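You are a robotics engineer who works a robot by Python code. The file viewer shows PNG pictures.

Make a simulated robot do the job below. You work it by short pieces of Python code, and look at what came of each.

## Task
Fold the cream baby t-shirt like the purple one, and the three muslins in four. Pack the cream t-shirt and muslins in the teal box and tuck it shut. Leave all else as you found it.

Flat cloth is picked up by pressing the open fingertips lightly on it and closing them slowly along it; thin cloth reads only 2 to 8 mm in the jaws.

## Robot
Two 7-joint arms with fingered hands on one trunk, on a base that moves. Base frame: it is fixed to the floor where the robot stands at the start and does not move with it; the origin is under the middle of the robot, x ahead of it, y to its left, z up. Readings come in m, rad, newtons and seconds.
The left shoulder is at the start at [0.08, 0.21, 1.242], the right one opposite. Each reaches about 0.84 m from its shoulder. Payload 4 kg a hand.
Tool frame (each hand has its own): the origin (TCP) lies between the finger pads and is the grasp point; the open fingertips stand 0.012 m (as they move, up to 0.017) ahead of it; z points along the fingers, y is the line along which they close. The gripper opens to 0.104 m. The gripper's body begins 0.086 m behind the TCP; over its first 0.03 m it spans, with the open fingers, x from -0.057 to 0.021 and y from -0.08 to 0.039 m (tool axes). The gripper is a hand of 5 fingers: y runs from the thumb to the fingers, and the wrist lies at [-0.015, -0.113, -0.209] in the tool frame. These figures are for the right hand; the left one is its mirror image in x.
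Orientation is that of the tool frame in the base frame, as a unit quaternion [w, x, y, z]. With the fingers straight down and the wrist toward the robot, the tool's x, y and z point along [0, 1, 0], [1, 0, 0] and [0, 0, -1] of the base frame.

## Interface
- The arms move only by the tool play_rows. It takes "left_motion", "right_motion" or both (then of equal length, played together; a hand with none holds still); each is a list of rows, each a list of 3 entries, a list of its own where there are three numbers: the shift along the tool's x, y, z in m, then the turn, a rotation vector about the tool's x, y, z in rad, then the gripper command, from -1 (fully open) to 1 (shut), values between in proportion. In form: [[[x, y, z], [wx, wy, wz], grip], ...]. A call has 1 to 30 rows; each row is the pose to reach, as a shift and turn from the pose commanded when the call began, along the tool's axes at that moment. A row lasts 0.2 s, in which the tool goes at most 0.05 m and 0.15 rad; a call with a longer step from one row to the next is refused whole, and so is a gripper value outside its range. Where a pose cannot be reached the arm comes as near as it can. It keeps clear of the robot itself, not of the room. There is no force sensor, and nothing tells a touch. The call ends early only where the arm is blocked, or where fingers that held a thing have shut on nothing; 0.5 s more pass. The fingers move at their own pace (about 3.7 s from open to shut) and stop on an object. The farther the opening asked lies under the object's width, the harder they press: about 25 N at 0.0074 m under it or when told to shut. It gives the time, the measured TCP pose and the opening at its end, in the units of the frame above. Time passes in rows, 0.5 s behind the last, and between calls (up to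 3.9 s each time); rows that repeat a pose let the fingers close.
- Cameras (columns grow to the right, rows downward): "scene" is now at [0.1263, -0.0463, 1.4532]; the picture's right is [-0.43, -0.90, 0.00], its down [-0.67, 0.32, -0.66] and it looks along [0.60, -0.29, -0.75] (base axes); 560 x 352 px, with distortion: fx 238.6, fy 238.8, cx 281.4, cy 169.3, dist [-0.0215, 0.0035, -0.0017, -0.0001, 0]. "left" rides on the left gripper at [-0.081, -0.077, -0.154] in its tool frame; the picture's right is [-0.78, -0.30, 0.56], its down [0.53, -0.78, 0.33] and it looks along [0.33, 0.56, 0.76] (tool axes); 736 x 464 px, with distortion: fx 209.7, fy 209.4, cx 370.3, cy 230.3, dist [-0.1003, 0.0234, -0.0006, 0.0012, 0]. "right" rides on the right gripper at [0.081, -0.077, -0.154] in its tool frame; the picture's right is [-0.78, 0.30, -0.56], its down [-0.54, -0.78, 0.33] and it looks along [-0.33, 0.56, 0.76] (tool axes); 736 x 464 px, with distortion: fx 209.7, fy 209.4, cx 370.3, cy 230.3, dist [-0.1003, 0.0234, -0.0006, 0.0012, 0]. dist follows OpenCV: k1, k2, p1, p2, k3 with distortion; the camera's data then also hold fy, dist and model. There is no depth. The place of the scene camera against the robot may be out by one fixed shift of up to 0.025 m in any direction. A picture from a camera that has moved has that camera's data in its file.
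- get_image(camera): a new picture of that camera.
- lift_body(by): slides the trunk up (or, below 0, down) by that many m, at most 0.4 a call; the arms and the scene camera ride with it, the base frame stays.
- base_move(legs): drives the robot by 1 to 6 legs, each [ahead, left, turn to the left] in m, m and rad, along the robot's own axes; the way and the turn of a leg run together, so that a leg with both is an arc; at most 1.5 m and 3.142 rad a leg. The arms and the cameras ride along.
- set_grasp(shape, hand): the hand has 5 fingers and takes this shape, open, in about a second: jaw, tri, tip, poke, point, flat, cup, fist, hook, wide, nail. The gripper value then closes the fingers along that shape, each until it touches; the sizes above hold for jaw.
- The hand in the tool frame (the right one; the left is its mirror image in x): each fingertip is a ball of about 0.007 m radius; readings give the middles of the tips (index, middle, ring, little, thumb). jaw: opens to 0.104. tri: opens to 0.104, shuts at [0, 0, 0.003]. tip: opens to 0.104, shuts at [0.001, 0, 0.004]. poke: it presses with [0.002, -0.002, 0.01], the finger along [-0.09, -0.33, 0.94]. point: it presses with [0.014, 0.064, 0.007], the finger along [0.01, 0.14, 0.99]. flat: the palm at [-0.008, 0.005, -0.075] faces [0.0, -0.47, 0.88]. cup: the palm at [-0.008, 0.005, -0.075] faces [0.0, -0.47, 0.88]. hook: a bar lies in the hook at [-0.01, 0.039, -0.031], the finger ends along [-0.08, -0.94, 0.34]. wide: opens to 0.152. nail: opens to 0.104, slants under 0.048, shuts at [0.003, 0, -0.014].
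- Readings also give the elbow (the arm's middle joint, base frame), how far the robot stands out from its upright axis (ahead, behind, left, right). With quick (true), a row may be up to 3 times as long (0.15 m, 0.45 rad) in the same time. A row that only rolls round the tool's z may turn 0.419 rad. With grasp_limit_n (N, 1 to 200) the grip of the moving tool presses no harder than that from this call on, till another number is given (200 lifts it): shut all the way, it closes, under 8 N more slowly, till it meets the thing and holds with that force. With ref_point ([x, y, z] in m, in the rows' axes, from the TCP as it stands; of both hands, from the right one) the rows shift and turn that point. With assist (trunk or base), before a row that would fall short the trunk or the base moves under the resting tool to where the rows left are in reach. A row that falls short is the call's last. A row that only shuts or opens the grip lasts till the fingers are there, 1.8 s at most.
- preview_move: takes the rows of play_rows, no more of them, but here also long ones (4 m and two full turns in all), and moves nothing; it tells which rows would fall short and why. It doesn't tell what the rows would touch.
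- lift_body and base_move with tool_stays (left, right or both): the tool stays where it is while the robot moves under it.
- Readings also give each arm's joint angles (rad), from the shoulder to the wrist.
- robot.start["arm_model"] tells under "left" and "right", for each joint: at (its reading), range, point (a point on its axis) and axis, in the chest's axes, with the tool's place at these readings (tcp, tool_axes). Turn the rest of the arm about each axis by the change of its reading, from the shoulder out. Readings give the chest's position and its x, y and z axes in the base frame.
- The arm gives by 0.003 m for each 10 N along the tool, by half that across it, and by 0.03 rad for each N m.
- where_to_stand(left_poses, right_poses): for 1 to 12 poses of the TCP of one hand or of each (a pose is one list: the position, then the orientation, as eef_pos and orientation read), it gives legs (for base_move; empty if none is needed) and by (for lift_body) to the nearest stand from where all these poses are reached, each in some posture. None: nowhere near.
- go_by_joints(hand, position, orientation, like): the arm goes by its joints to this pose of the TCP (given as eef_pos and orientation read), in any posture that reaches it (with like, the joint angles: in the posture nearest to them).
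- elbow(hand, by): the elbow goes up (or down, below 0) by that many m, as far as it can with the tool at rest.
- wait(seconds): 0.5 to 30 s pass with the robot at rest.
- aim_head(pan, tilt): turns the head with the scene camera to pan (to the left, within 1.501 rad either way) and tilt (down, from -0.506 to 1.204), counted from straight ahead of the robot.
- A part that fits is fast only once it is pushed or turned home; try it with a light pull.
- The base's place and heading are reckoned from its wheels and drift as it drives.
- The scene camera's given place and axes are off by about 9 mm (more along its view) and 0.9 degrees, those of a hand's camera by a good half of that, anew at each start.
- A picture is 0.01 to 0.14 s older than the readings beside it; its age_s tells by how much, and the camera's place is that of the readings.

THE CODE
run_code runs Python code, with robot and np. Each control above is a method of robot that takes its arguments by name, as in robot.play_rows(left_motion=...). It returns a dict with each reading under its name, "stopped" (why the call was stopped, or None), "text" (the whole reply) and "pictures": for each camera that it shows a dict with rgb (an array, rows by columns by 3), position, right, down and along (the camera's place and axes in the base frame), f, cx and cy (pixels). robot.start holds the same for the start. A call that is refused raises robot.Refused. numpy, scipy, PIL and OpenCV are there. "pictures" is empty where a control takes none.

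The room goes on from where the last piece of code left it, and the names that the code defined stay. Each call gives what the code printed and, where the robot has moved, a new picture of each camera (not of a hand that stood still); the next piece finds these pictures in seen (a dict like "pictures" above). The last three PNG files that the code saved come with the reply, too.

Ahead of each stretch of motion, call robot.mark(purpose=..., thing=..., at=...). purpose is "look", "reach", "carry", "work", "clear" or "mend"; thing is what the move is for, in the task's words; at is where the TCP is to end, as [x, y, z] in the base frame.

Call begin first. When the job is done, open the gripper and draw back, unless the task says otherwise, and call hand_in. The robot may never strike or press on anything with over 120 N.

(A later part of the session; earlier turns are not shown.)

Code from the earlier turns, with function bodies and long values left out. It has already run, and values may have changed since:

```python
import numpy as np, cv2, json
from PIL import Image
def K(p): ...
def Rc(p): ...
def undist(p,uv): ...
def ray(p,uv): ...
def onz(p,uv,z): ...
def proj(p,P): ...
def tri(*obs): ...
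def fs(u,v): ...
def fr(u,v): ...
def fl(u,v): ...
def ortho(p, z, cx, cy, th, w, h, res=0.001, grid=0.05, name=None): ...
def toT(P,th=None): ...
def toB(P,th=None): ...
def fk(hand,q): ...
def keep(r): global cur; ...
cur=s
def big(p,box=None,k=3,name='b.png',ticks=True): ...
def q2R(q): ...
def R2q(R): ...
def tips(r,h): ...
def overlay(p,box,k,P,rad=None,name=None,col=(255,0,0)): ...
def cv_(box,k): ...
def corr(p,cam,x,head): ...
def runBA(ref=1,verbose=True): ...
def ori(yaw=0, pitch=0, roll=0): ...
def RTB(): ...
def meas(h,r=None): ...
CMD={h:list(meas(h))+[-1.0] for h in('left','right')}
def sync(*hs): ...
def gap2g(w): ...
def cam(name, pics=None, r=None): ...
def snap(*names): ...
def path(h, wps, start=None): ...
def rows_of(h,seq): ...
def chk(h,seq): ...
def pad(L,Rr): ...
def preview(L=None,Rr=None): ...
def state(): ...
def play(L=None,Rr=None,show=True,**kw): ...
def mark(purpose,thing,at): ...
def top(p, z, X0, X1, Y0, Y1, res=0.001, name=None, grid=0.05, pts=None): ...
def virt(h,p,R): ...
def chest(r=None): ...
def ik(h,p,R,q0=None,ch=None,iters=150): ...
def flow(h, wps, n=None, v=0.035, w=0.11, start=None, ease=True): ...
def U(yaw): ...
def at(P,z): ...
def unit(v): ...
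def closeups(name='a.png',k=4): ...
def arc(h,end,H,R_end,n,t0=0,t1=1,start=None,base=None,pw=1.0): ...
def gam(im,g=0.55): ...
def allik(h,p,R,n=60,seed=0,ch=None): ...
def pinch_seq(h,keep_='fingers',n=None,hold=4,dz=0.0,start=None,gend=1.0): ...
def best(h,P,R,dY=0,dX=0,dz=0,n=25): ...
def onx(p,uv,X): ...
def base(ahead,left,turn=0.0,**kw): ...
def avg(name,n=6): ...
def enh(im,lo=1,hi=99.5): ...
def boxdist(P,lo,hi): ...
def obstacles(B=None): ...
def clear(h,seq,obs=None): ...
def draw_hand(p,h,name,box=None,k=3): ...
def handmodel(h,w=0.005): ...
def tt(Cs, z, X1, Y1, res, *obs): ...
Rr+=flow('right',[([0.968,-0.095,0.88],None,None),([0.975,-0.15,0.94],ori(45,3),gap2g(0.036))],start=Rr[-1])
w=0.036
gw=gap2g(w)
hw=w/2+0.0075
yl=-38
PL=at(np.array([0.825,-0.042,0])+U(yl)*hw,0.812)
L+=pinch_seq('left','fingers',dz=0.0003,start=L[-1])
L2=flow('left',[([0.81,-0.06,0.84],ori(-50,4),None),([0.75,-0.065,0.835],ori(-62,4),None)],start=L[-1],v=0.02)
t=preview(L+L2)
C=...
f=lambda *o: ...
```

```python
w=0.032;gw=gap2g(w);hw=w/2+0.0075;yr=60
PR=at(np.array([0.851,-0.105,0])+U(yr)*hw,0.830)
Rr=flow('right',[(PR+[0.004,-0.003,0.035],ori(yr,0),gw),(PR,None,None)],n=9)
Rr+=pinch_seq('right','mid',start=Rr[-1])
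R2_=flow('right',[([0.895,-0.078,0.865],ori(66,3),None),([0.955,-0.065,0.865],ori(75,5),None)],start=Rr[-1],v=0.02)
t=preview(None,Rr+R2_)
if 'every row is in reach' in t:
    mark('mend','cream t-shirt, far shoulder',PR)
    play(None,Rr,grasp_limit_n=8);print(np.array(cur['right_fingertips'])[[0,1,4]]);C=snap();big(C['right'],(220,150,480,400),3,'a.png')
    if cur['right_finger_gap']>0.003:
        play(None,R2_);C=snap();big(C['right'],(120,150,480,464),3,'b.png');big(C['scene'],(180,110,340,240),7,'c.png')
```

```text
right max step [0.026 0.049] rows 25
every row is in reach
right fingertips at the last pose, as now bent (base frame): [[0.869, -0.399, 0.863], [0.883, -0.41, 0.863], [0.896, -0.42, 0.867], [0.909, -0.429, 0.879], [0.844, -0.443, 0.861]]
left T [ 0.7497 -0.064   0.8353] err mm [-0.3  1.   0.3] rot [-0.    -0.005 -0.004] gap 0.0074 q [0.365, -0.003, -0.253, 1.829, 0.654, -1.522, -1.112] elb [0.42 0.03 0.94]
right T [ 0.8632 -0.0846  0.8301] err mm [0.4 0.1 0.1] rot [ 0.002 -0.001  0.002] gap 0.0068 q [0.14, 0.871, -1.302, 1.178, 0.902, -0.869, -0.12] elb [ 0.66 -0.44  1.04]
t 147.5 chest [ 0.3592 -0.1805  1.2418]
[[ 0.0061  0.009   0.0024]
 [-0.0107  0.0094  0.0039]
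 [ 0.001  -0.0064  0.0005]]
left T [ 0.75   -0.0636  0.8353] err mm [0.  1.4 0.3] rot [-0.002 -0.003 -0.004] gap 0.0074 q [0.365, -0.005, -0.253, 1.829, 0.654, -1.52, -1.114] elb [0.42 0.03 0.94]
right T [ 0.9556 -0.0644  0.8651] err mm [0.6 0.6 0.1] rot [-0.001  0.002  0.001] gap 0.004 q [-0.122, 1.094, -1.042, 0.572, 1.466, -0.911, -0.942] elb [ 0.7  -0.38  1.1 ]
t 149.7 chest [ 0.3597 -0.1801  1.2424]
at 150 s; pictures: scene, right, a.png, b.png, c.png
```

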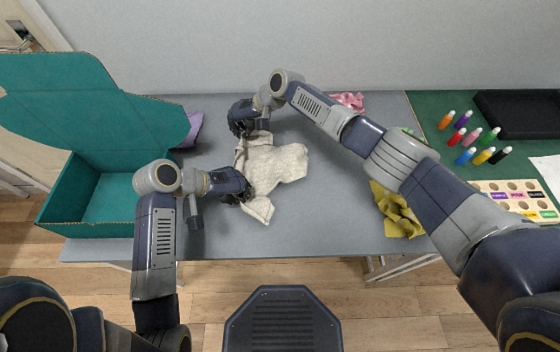

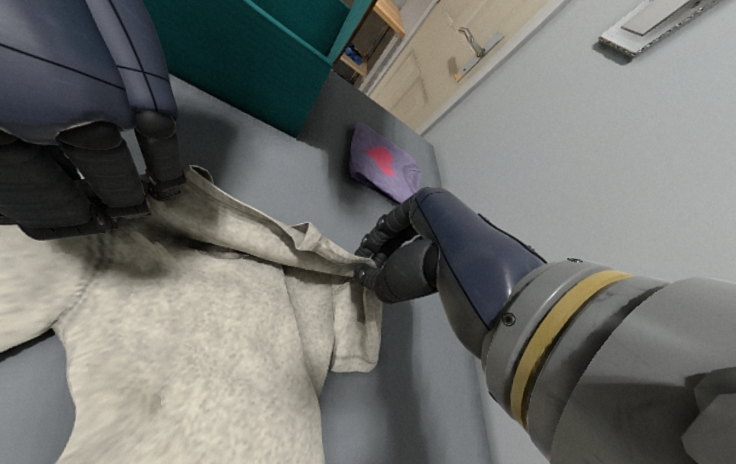

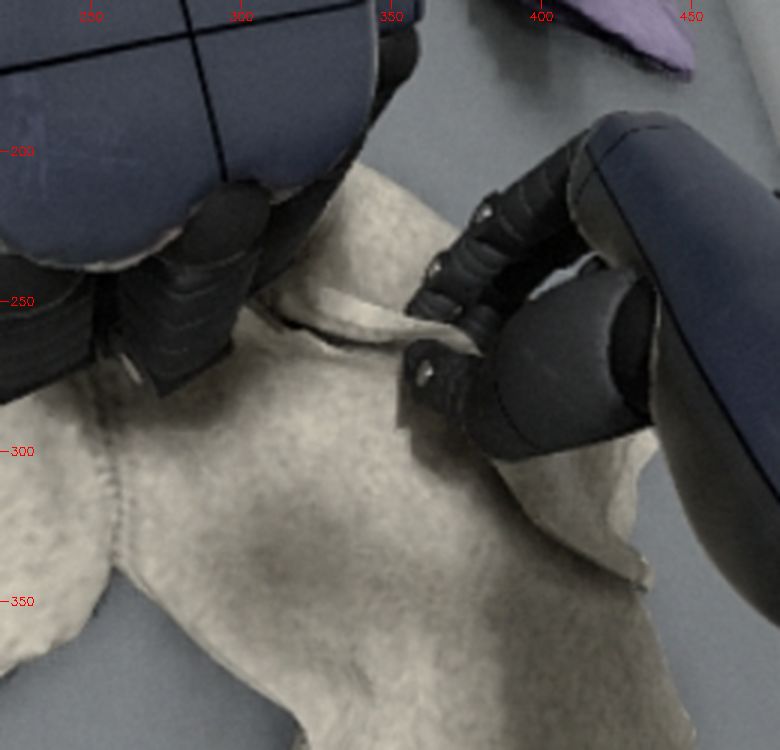

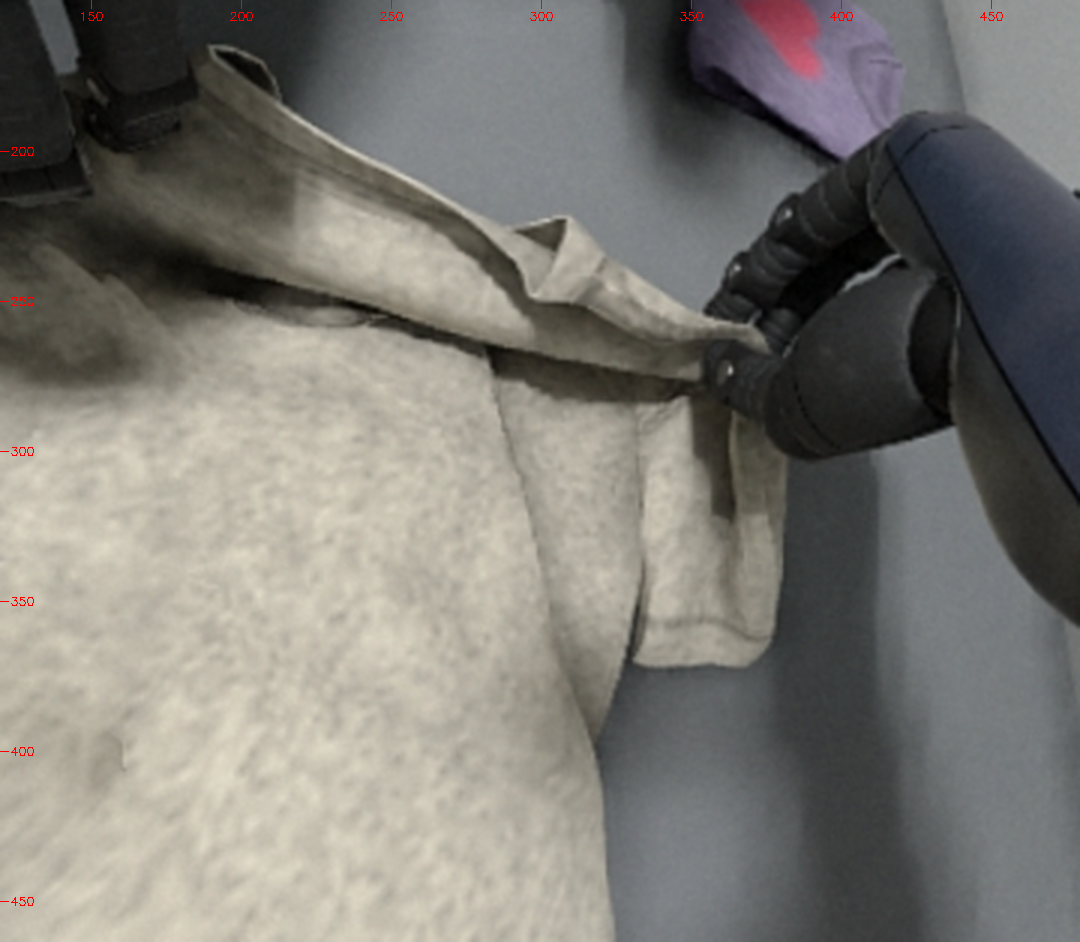

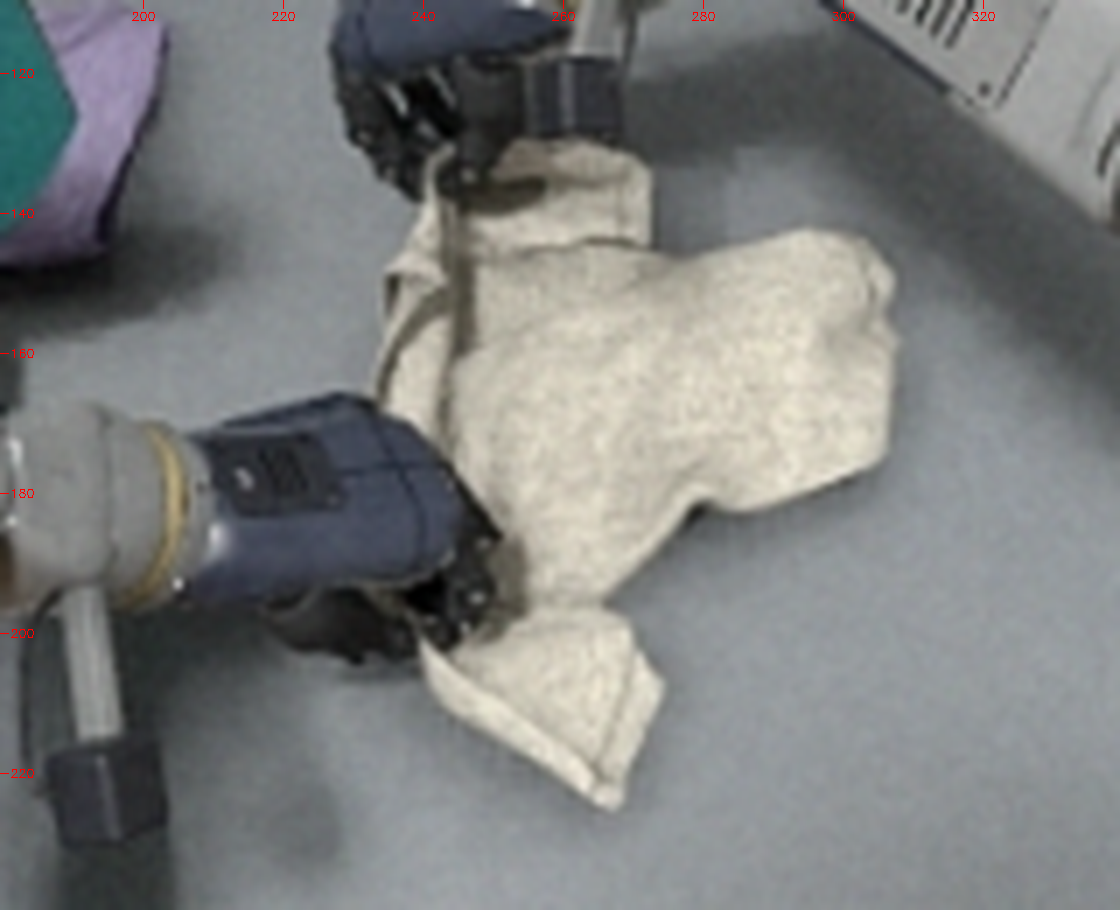

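```python
n=17
L=flow('left',[([0.748,-0.10,0.92],ori(-66,6),None),([0.745,-0.22,1.07],ori(-70,10),None),([0.745,-0.365,1.17],ori(-72,14),None)],n=n)
Rr=flow('right',[([0.953,-0.10,0.925],ori(75,7),None),([0.95,-0.22,1.07],ori(75,10),None),([0.95,-0.365,1.17],ori(75,14),None)],n=n)
print(max(np.linalg.norm(a[0]-b[0]) for a,b in zip(L,Rr)))
t=preview(L,Rr)
if 'every row is in reach' in t:
    mark('mend','cream t-shirt, hang it out flat',L[-1][0])
    play(L,Rr);C=snap()
```

```text
0.2067727306681071
left max step [0.034 0.023] rows 17
right max step [0.031 0.012] rows 17
every row is in reach
left fingertips at the last pose, as now bent (base frame): [[0.543, -0.63, 1.169], [0.56, -0.631, 1.169], [0.576, -0.628, 1.171], [0.591, -0.627, 1.183], [0.549, -0.616, 1.168]]
right fingertips at the last pose, as now bent (base frame): [[0.739, -0.688, 1.168], [0.753, -0.699, 1.169], [0.763, -0.713, 1.17], [0.774, -0.723, 1.182], [0.736, -0.703, 1.166]]
left T [ 0.7444 -0.3658  1.1697] err mm [-0.6 -0.8 -0.3] rot [ 0.002 -0.003  0.002] gap 0.0074 q [-0.368, 1.087, -0.452, 1.677, 0.757, -1.681, 0.026] elb [ 0.68 -0.06  1.09]
right T [ 0.9494 -0.3656  1.1687] err mm [-0.6 -0.6 -1.3] rot [ 0.001 -0.001  0.002] gap 0.004 q [0.607, 1.435, -0.799, 0.976, 1.754, -1.618, -0.932] elb [ 0.67 -0.57  1.19]
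t 154.7 chest [ 0.3602 -0.1825  1.2421]
at 156 s; pictures: scene, right, left
```

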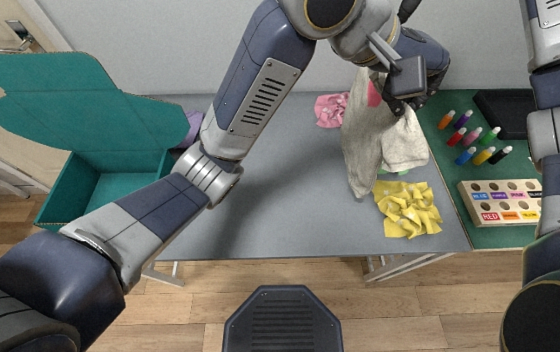

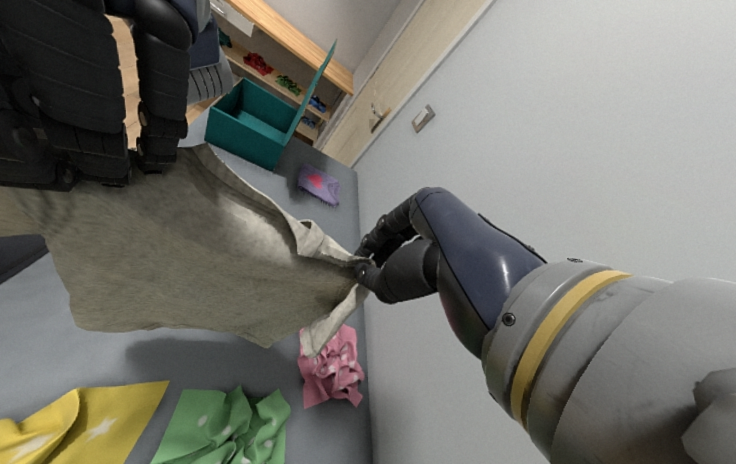

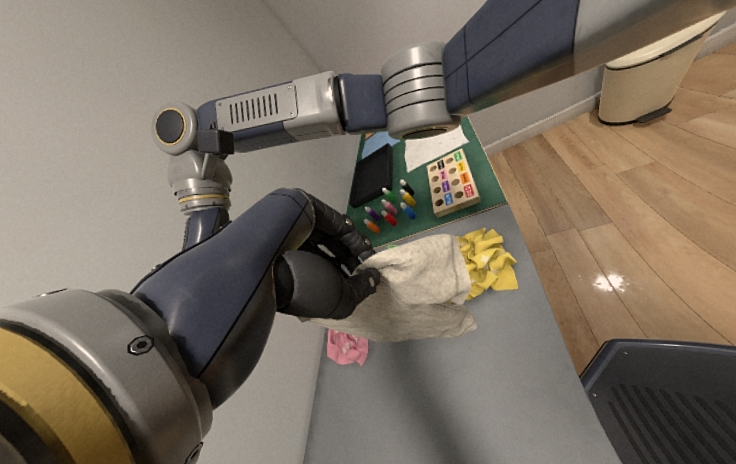

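```python
print(tri((C['scene'],(359,200)),(C['left'],(477,327)),(C['right'],(73,329))))
n=22
L=flow('left',[([0.745,-0.345,1.125],ori(-72,14),None),([0.745,-0.29,1.09],ori(-72,12),None),([0.745,-0.16,0.975],ori(-70,8),None),([0.745,-0.03,0.85],ori(-68,2),None),([0.745,-0.02,0.826],ori(-68,0),None)],n=n)
Rr=flow('right',[([0.95,-0.345,1.125],ori(75,14),None),([0.95,-0.29,1.09],ori(75,12),None),([0.95,-0.16,0.975],ori(75,10),None),([0.951,-0.03,0.85],ori(75,10),None),([0.951,-0.02,0.826],ori(75,10),None)],n=n)
print(clear('left',L),clear('right',Rr));t=preview(L,Rr)
```

```text
(array([ 0.7239, -0.3808,  0.8829]), [0.0052, 0.0103, 0.0152])
{} {}
left max step [0.028 0.019] rows 22
right max step [0.028 0.013] rows 22
every row is in reach
left fingertips at the last pose, as now bent (base frame): [[0.675, -0.311, 0.823], [0.692, -0.31, 0.823], [0.708, -0.307, 0.826], [0.723, -0.308, 0.838], [0.68, -0.297, 0.825]]
right fingertips at the last pose, as now bent (base frame): [[0.873, -0.369, 0.824], [0.886, -0.38, 0.825], [0.896, -0.394, 0.827], [0.908, -0.404, 0.839], [0.869, -0.384, 0.824]]
at 156 s; pictures: scene
```

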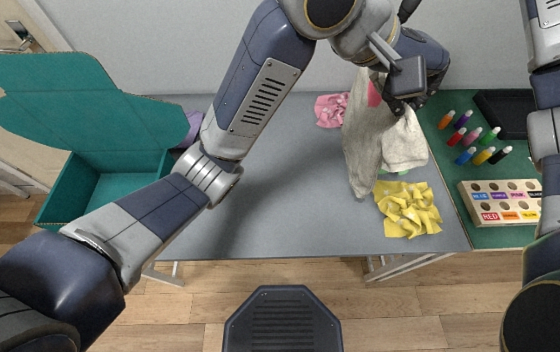

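```python
wp=[(-0.365,1.118,14),(-0.33,1.085,13),(-0.18,0.96,8),(-0.048,0.848,3),(-0.036,0.826,2)]
L=flow('left',[([0.745,y,z],ori(-70,p),None) for y,z,p in wp],n=n)
Rr=flow('right',[([0.951,y,z],ori(75,max(p,9)),None) for y,z,p in wp],n=n)
print(max(np.linalg.norm(a[0]-b[0]) for a,b in zip(L,Rr)));t=preview(L,Rr)
if 'every row is in reach' in t:
    mark('mend','cream t-shirt, lay it flat face down',L[-1][0])
    play(L,Rr);C=snap();top(C['scene'],0.807,0.6,1.1,-0.45,0.1,0.0005,name='a.png');big(C['right'],(0,100,480,464),3,'b.png')
```

```text
0.20600000019406126
left max step [0.027 0.013] rows 22
right max step [0.027 0.01 ] rows 22
every row is in reach
left fingertips at the last pose, as now bent (base frame): [[0.669, -0.326, 0.823], [0.686, -0.326, 0.823], [0.702, -0.323, 0.826], [0.717, -0.324, 0.838], [0.674, -0.312, 0.825]]
right fingertips at the last pose, as now bent (base frame): [[0.867, -0.384, 0.823], [0.88, -0.395, 0.824], [0.89, -0.409, 0.827], [0.902, -0.418, 0.839], [0.863, -0.399, 0.824]]
left T [ 0.7448 -0.0351  0.8264] err mm [-0.2  0.9  0.4] rot [ 0.001 -0.001 -0.001] gap 0.0074 q [0.469, 0.056, -0.279, 1.761, 0.688, -1.655, -1.286] elb [0.43 0.03 0.94]
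right T [ 0.9511 -0.0356  0.8264] err mm [0.1 0.4 0.4] rot [-0.002 -0.001 -0.003] gap 0.004 q [-0.239, 1.044, -0.922, 0.405, 1.534, -0.808, -1.138] elb [ 0.69 -0.35  1.08]
t 161.6 chest [ 0.3595 -0.1802  1.2414]
at 162 s; pictures: scene, right, left, a.png, b.png
```

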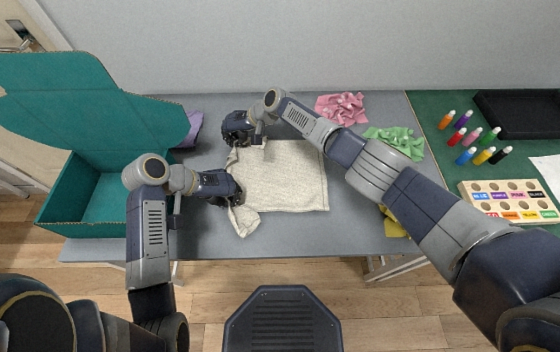

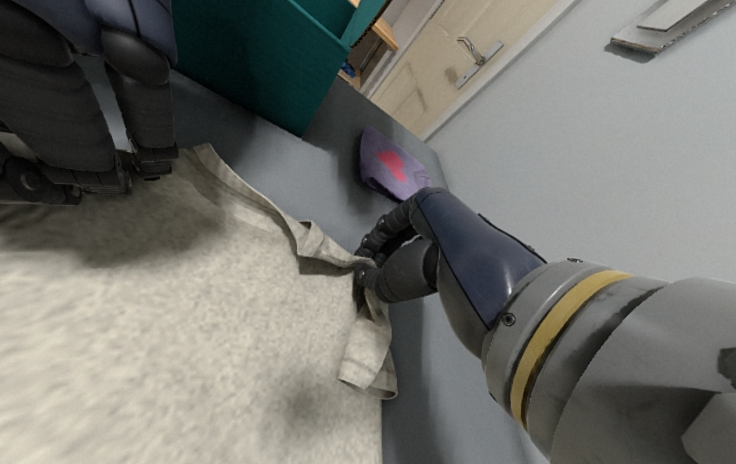

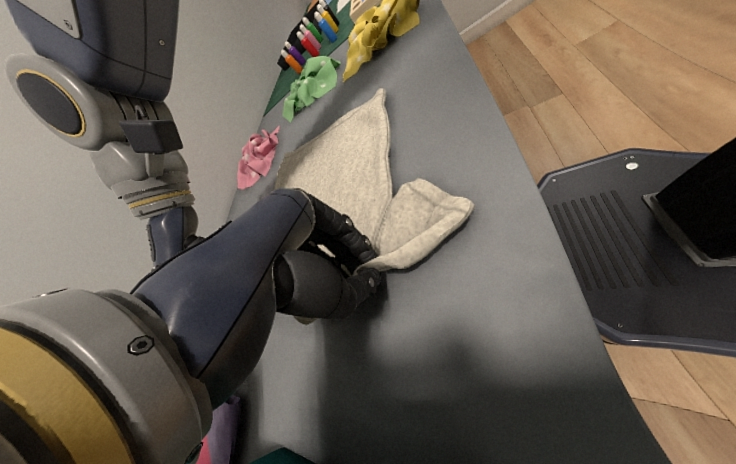

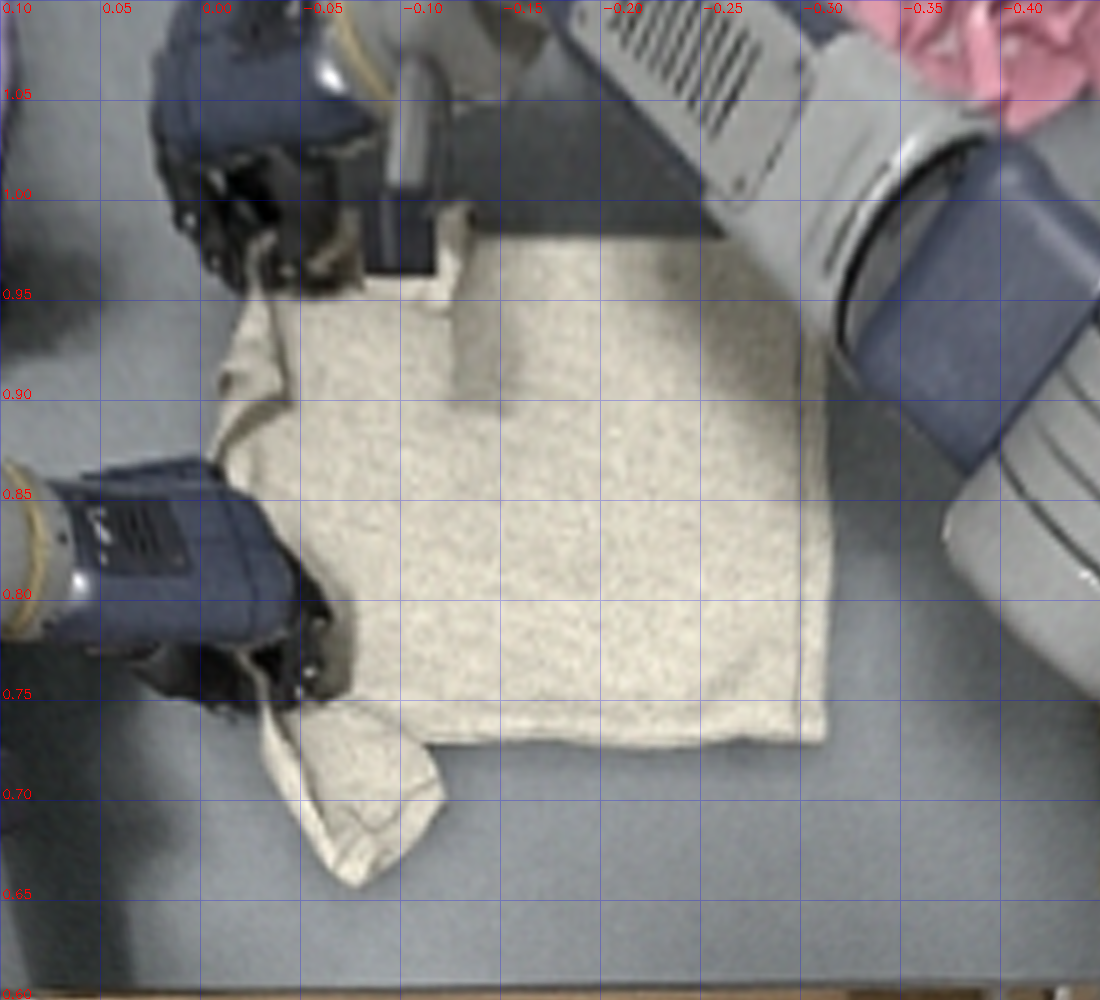

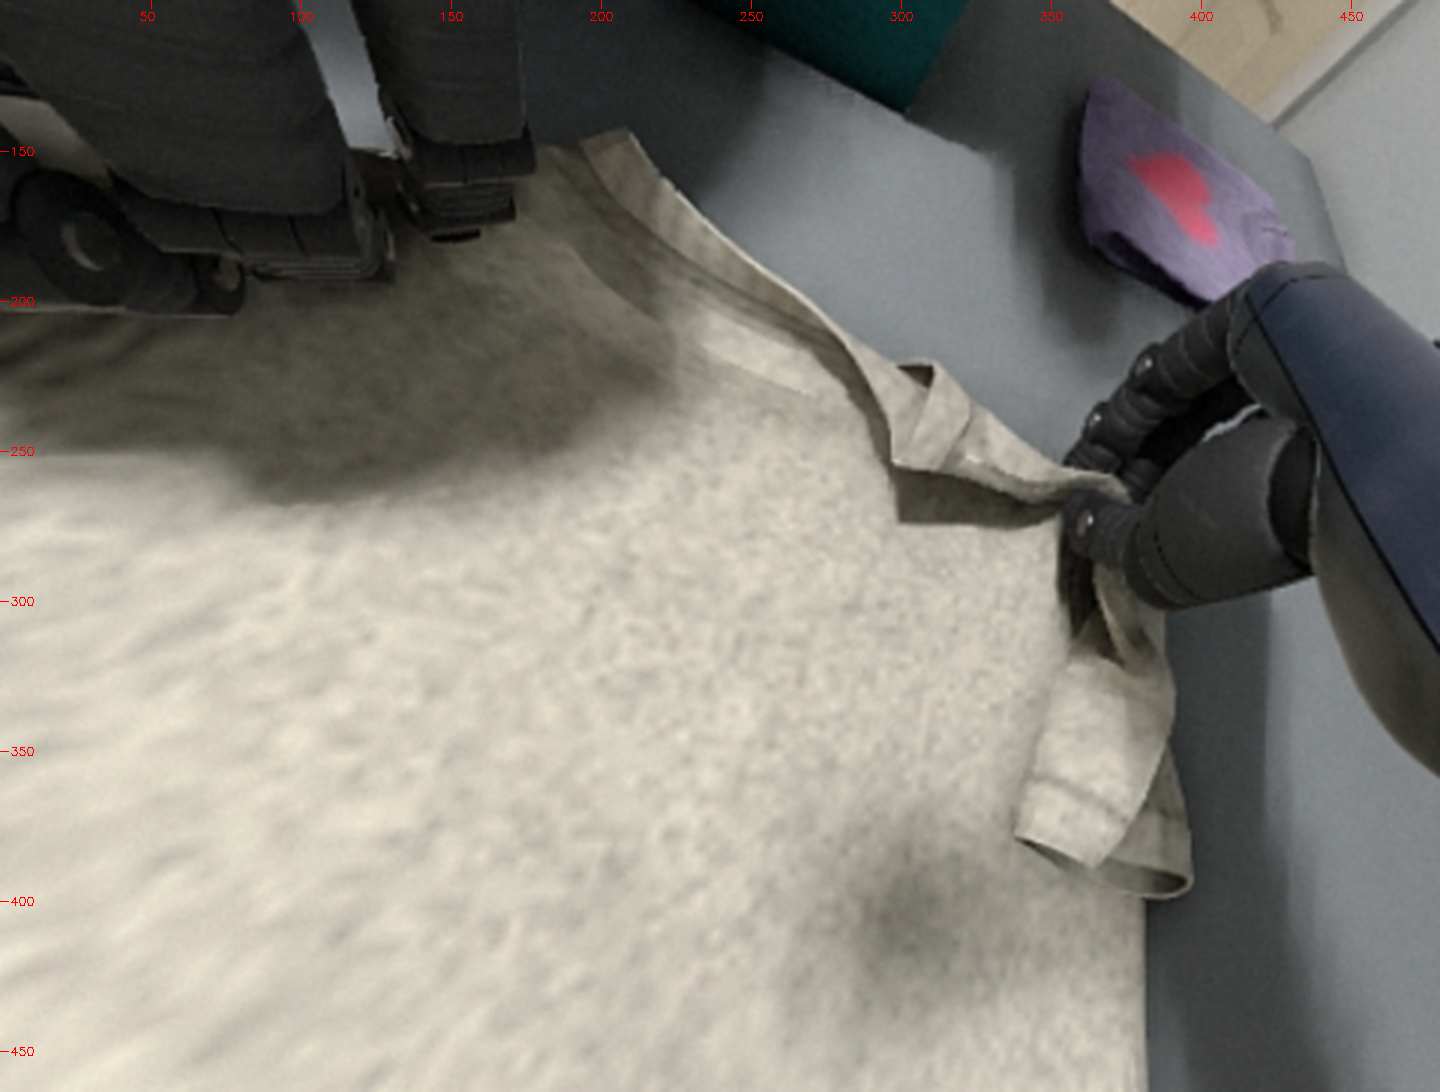

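```python
print(state())
import inspect
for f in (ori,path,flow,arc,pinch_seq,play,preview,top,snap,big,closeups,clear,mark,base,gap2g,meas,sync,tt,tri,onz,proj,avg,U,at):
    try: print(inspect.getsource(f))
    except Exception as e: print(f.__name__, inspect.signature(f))
```

```text
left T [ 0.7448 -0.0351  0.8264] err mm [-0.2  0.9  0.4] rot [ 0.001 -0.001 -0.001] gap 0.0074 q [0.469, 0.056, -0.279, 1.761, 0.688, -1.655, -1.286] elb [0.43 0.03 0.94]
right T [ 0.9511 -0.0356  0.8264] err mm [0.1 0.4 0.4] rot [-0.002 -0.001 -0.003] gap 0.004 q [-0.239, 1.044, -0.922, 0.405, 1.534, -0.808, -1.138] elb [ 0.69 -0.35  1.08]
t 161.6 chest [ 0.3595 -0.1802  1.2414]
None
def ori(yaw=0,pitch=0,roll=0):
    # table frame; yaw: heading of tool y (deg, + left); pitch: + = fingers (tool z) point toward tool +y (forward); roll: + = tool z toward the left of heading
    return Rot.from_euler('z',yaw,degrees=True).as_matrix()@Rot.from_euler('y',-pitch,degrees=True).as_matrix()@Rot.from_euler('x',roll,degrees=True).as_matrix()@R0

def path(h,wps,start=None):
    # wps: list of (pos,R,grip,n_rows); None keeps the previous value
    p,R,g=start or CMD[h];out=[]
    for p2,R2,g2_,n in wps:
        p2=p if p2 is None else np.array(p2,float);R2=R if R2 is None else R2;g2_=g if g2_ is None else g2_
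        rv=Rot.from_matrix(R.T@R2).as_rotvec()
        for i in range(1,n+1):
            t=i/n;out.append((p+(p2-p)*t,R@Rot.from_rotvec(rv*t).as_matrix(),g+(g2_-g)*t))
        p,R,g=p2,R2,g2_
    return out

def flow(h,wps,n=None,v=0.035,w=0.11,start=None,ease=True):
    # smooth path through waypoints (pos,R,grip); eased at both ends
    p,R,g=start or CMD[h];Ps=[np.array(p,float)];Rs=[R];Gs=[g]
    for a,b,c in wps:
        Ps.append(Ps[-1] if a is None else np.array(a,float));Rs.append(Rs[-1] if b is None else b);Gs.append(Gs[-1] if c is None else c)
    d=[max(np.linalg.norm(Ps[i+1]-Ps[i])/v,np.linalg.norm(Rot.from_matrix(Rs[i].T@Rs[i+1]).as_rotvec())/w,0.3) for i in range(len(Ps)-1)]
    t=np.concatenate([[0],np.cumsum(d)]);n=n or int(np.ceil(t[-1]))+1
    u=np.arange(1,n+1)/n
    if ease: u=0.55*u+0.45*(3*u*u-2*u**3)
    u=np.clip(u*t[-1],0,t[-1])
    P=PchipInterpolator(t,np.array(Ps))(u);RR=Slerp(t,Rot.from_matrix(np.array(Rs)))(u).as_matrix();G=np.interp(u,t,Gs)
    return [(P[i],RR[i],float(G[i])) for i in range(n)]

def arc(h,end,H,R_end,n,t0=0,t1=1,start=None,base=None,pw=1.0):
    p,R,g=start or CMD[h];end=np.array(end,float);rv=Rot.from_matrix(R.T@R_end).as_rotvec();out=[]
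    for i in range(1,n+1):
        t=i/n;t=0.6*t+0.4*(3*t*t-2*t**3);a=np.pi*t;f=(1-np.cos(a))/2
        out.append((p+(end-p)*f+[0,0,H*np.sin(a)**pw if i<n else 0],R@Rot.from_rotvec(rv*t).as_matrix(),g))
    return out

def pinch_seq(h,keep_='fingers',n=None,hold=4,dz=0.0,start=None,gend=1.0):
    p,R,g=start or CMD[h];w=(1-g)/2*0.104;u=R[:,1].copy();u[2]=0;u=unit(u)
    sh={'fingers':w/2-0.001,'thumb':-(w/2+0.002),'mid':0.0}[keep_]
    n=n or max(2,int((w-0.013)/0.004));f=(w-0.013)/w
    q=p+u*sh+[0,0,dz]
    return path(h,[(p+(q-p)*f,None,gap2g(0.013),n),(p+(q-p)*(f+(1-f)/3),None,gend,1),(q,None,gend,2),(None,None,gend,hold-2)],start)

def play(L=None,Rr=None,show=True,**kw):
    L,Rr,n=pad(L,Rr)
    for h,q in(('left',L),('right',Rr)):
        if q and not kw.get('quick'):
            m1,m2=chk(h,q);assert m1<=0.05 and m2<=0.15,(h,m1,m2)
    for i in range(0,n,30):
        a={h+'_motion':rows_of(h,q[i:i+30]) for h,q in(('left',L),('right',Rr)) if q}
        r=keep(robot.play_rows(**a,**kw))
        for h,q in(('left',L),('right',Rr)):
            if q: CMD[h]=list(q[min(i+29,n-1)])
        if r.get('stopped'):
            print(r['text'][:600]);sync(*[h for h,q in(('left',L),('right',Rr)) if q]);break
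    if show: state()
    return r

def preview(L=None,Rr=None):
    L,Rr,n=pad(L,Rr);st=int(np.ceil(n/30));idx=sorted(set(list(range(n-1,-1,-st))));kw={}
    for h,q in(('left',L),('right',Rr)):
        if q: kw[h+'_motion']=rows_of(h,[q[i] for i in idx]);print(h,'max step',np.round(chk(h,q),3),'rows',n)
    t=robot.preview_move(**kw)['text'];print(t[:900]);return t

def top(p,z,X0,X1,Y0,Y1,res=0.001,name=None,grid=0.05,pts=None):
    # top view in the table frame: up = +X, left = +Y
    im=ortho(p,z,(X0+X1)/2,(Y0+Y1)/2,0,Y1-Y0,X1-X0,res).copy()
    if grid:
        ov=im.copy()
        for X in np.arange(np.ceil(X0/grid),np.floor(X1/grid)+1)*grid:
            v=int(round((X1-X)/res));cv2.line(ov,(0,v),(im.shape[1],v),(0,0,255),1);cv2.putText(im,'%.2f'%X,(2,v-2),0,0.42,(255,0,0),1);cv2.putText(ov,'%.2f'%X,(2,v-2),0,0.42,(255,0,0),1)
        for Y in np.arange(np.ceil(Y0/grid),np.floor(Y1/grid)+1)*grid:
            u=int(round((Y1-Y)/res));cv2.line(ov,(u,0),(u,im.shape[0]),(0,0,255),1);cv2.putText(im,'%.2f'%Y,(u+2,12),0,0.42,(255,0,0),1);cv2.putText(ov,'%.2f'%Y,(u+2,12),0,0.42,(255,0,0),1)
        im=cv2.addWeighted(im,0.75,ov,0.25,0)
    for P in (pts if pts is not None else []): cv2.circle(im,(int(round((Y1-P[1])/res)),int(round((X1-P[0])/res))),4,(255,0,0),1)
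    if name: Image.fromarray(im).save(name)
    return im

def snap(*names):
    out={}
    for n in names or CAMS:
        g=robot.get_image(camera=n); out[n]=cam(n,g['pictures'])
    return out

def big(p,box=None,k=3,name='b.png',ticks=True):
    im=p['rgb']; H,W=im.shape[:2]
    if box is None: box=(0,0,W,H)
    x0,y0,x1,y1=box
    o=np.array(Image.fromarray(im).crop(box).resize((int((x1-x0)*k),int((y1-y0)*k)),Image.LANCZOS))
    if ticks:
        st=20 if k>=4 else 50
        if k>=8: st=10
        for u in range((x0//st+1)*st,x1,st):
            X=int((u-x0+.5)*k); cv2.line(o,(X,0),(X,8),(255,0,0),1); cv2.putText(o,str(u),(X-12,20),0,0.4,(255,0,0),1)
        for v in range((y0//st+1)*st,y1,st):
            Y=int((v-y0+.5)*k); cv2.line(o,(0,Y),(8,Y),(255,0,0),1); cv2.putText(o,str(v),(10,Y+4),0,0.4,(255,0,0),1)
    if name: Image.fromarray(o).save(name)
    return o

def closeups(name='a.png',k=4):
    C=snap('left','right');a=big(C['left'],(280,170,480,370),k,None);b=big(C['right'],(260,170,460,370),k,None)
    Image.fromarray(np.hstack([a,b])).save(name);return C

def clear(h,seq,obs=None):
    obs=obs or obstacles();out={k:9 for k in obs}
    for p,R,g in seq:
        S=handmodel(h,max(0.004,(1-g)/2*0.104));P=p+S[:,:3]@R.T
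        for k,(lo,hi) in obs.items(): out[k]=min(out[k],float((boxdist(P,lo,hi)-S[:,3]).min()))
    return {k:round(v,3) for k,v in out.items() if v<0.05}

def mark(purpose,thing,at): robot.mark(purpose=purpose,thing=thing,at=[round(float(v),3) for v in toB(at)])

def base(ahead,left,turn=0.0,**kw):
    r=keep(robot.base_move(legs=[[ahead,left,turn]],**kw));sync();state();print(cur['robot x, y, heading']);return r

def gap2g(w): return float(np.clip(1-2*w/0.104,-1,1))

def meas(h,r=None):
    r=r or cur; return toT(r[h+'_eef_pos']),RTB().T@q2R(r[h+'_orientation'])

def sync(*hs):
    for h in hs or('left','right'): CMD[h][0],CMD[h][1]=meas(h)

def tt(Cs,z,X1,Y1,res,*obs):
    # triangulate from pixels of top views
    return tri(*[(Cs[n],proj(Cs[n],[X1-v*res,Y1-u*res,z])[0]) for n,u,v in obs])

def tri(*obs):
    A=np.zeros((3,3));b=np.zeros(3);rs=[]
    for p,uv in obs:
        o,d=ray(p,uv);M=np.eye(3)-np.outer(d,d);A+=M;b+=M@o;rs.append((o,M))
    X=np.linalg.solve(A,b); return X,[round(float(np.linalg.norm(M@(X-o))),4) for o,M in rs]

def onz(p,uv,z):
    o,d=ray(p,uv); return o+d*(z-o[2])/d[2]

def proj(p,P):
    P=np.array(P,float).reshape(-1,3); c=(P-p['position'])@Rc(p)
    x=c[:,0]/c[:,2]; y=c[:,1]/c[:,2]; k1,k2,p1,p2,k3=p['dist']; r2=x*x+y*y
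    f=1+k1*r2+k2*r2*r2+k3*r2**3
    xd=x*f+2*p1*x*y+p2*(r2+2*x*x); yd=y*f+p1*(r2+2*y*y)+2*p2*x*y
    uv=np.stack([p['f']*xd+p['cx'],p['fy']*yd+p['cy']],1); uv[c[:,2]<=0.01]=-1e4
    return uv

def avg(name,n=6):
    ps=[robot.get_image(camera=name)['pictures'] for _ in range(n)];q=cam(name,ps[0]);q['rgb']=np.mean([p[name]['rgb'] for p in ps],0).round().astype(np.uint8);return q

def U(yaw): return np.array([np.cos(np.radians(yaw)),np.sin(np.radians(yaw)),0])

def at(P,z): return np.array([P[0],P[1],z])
at 162 s; pictures: none, as the robot has not moved
```

```python
S=avg('scene');big(S,None,2.5,'a.png')
top(S,0.805,0.60,1.10,-0.42,0.14,0.0006,name='b.png')
C=snap('left','right');Image.fromarray(np.vstack([big(C['left'],None,1.5,None),big(C['right'],None,1.5,None)])).save('c.png')
```

```text
at 162 s; pictures: a.png, b.png, c.png
```

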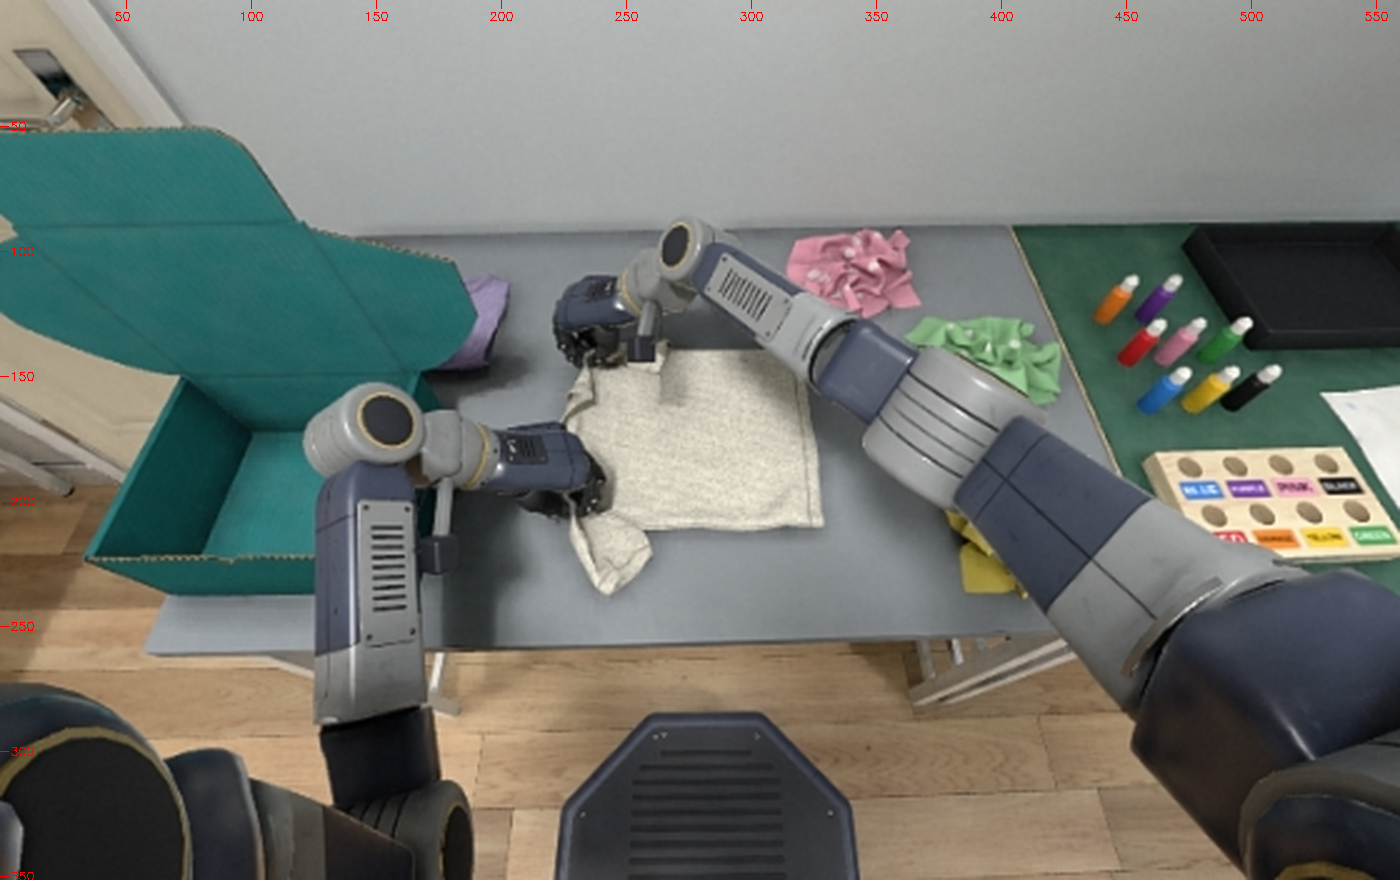

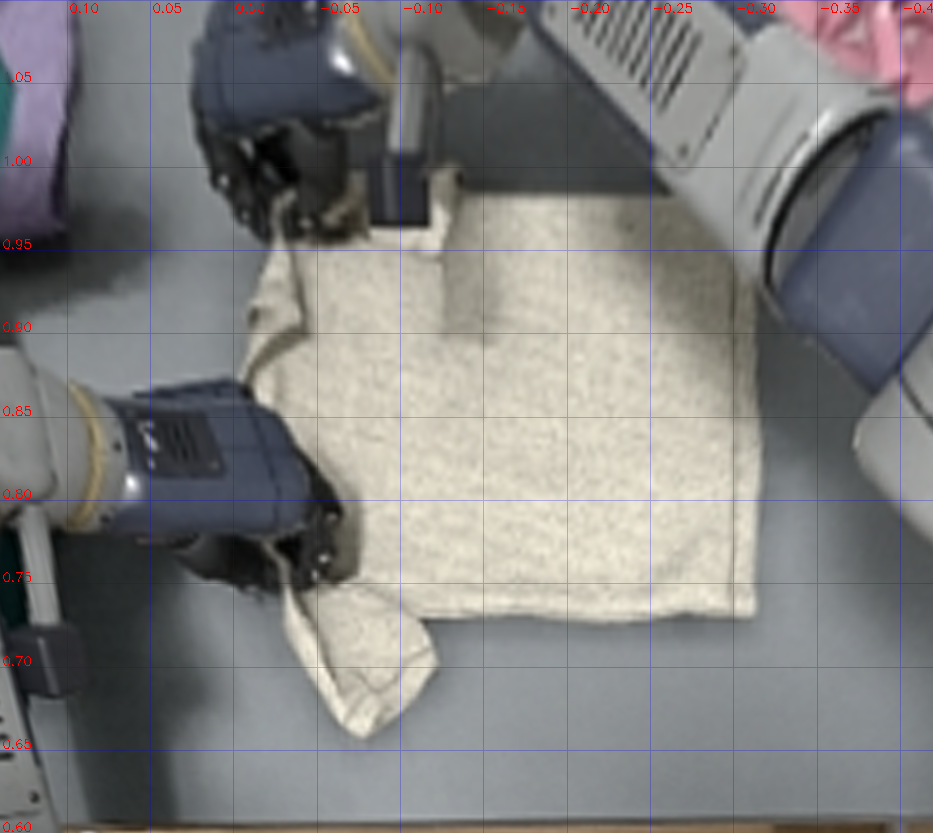

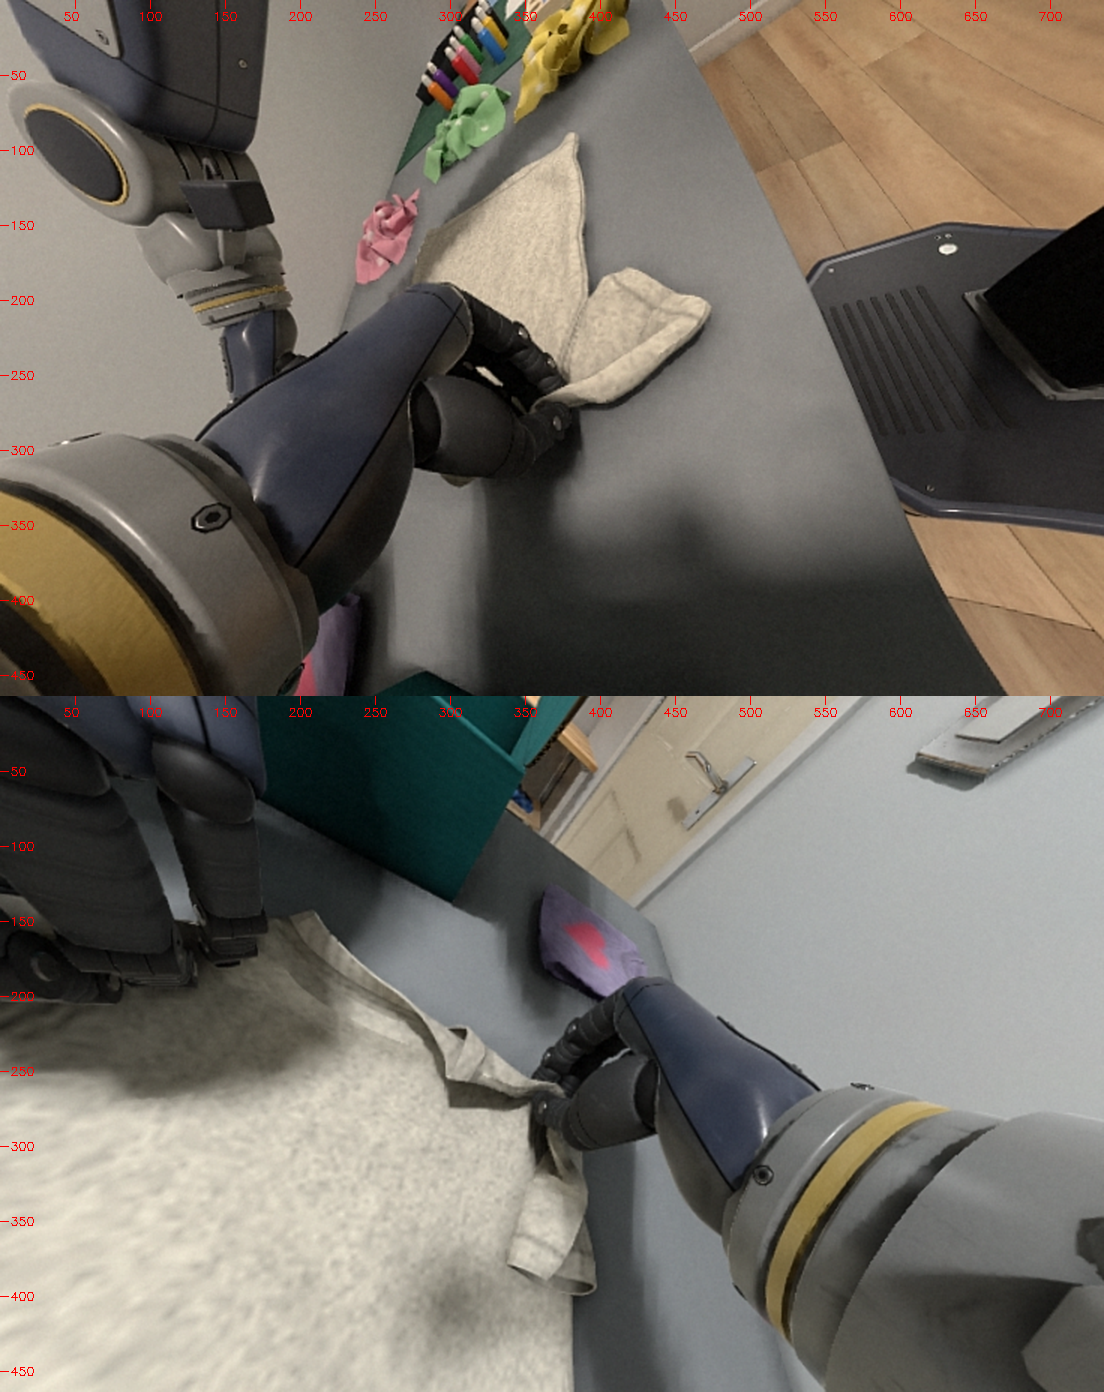

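```python
gL=gap2g(0.026)
pl,Rl,_=CMD['left'];pr,Rr_,_=CMD['right']
L=path('left',[(pl+[0,0.004,-0.005],None,None,1),(None,None,gL,4),(pl+[0,0.062,-0.006],ori(-70,0),None,5),(pl+[0,0.066,0.03],None,None,2)])
Rr=path('right',[(pr+[0,0.004,-0.005],None,None,1),(None,None,gL,4),(pr+[0.0,0.062,-0.008],ori(70,16),None,5),(pr+[0,0.066,0.03],None,None,2)])
preview(L,Rr);print(clear('left',L),clear('right',Rr))
print(toT(tips(cur,'left')),toT(tips(cur,'right')))
closeups('a.png')
```

```text
left max step [0.018 0.007] rows 12
right max step [0.019 0.03 ] rows 12
every row is in reach
left fingertips at the last pose, as now bent (base frame): [[0.694, -0.265, 0.853], [0.711, -0.264, 0.853], [0.727, -0.262, 0.856], [0.742, -0.264, 0.868], [0.7, -0.25, 0.855]]
right fingertips at the last pose, as now bent (base frame): [[0.893, -0.323, 0.855], [0.905, -0.335, 0.856], [0.914, -0.35, 0.857], [0.924, -0.361, 0.869], [0.888, -0.338, 0.854]]
{'right': 0.017} {}
[[ 0.7427 -0.0463  0.8235]
 [ 0.7582 -0.04    0.8236]
 [ 0.773  -0.0321  0.827 ]
 [ 0.7863 -0.0275  0.8388]
 [ 0.7421 -0.0312  0.8246]] [[ 0.9474 -0.0259  0.8233]
 [ 0.964  -0.0304  0.8241]
 [ 0.979  -0.0397  0.8269]
 [ 0.9937 -0.0431  0.8389]
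 [ 0.9496 -0.041   0.8243]]
at 162 s; pictures: scene, a.png
```

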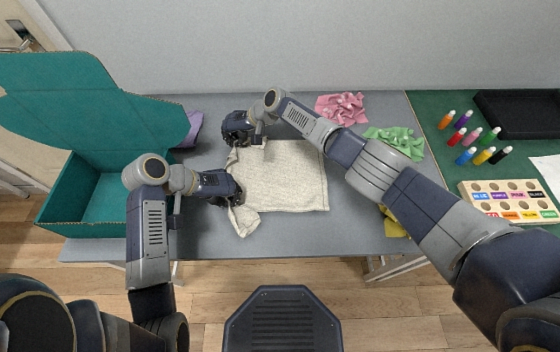

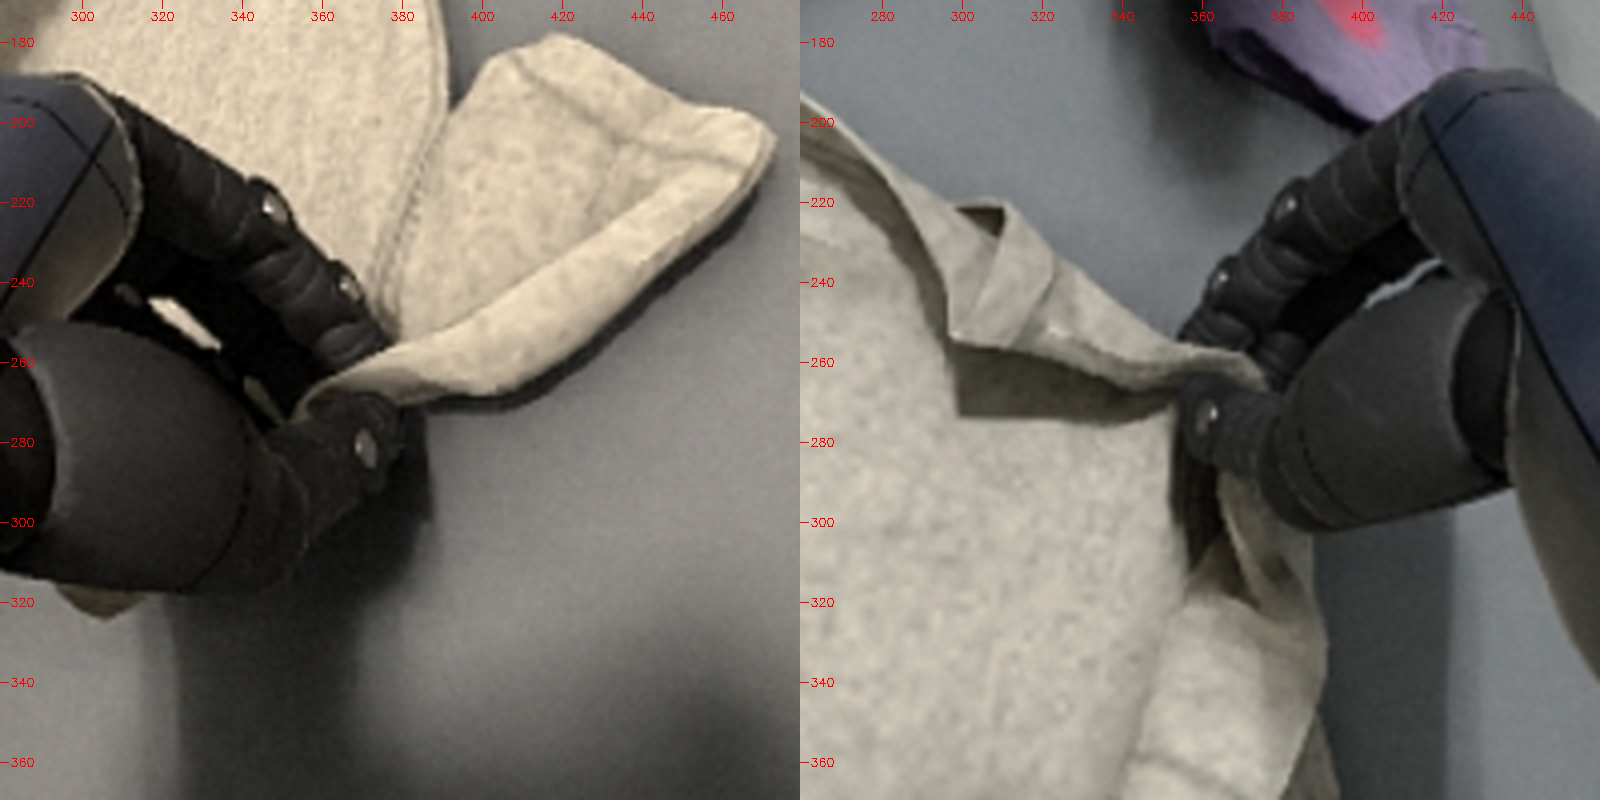

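```python
L=path('left',[(pl+[0,0.003,-0.006],None,None,1),(None,None,gL,4),(pl+[0,0.058,-0.008],ori(-70,0),None,5),(pl+[0,0.060,0.04],None,None,2)])
Rr=path('right',[(pr+[0,0.002,-0.007],None,None,1),(None,None,gL,4),(pr+[-0.004,0.066,-0.010],ori(70,16),None,5),(pr+[-0.004,0.068,0.04],None,None,2)])
mark('work','cream t-shirt',L[-1][0]);r=play(L,Rr)
S=avg('scene');top(S,0.805,0.60,1.10,-0.42,0.14,0.0006,name='b.png')
```

```text
left T [0.7445 0.0252 0.866 ] err mm [-0.5  1.2  0. ] rot [-0.002 -0.002 -0.001] gap 0.0273 q [0.55, 0.169, -0.194, 1.798, 0.719, -1.873, -1.318] elb [0.46 0.05 0.94]
right T [0.9472 0.0326 0.8656] err mm [ 0.2  0.6 -0.4] rot [-0.003 -0.001  0.003] gap 0.0257 q [-0.305, 1.056, -0.963, 0.485, 1.548, -0.639, -0.955] elb [ 0.68 -0.33  1.08]
t 165.1 chest [ 0.3595 -0.1797  1.2419]
at 166 s; pictures: scene, right, left, b.png
```

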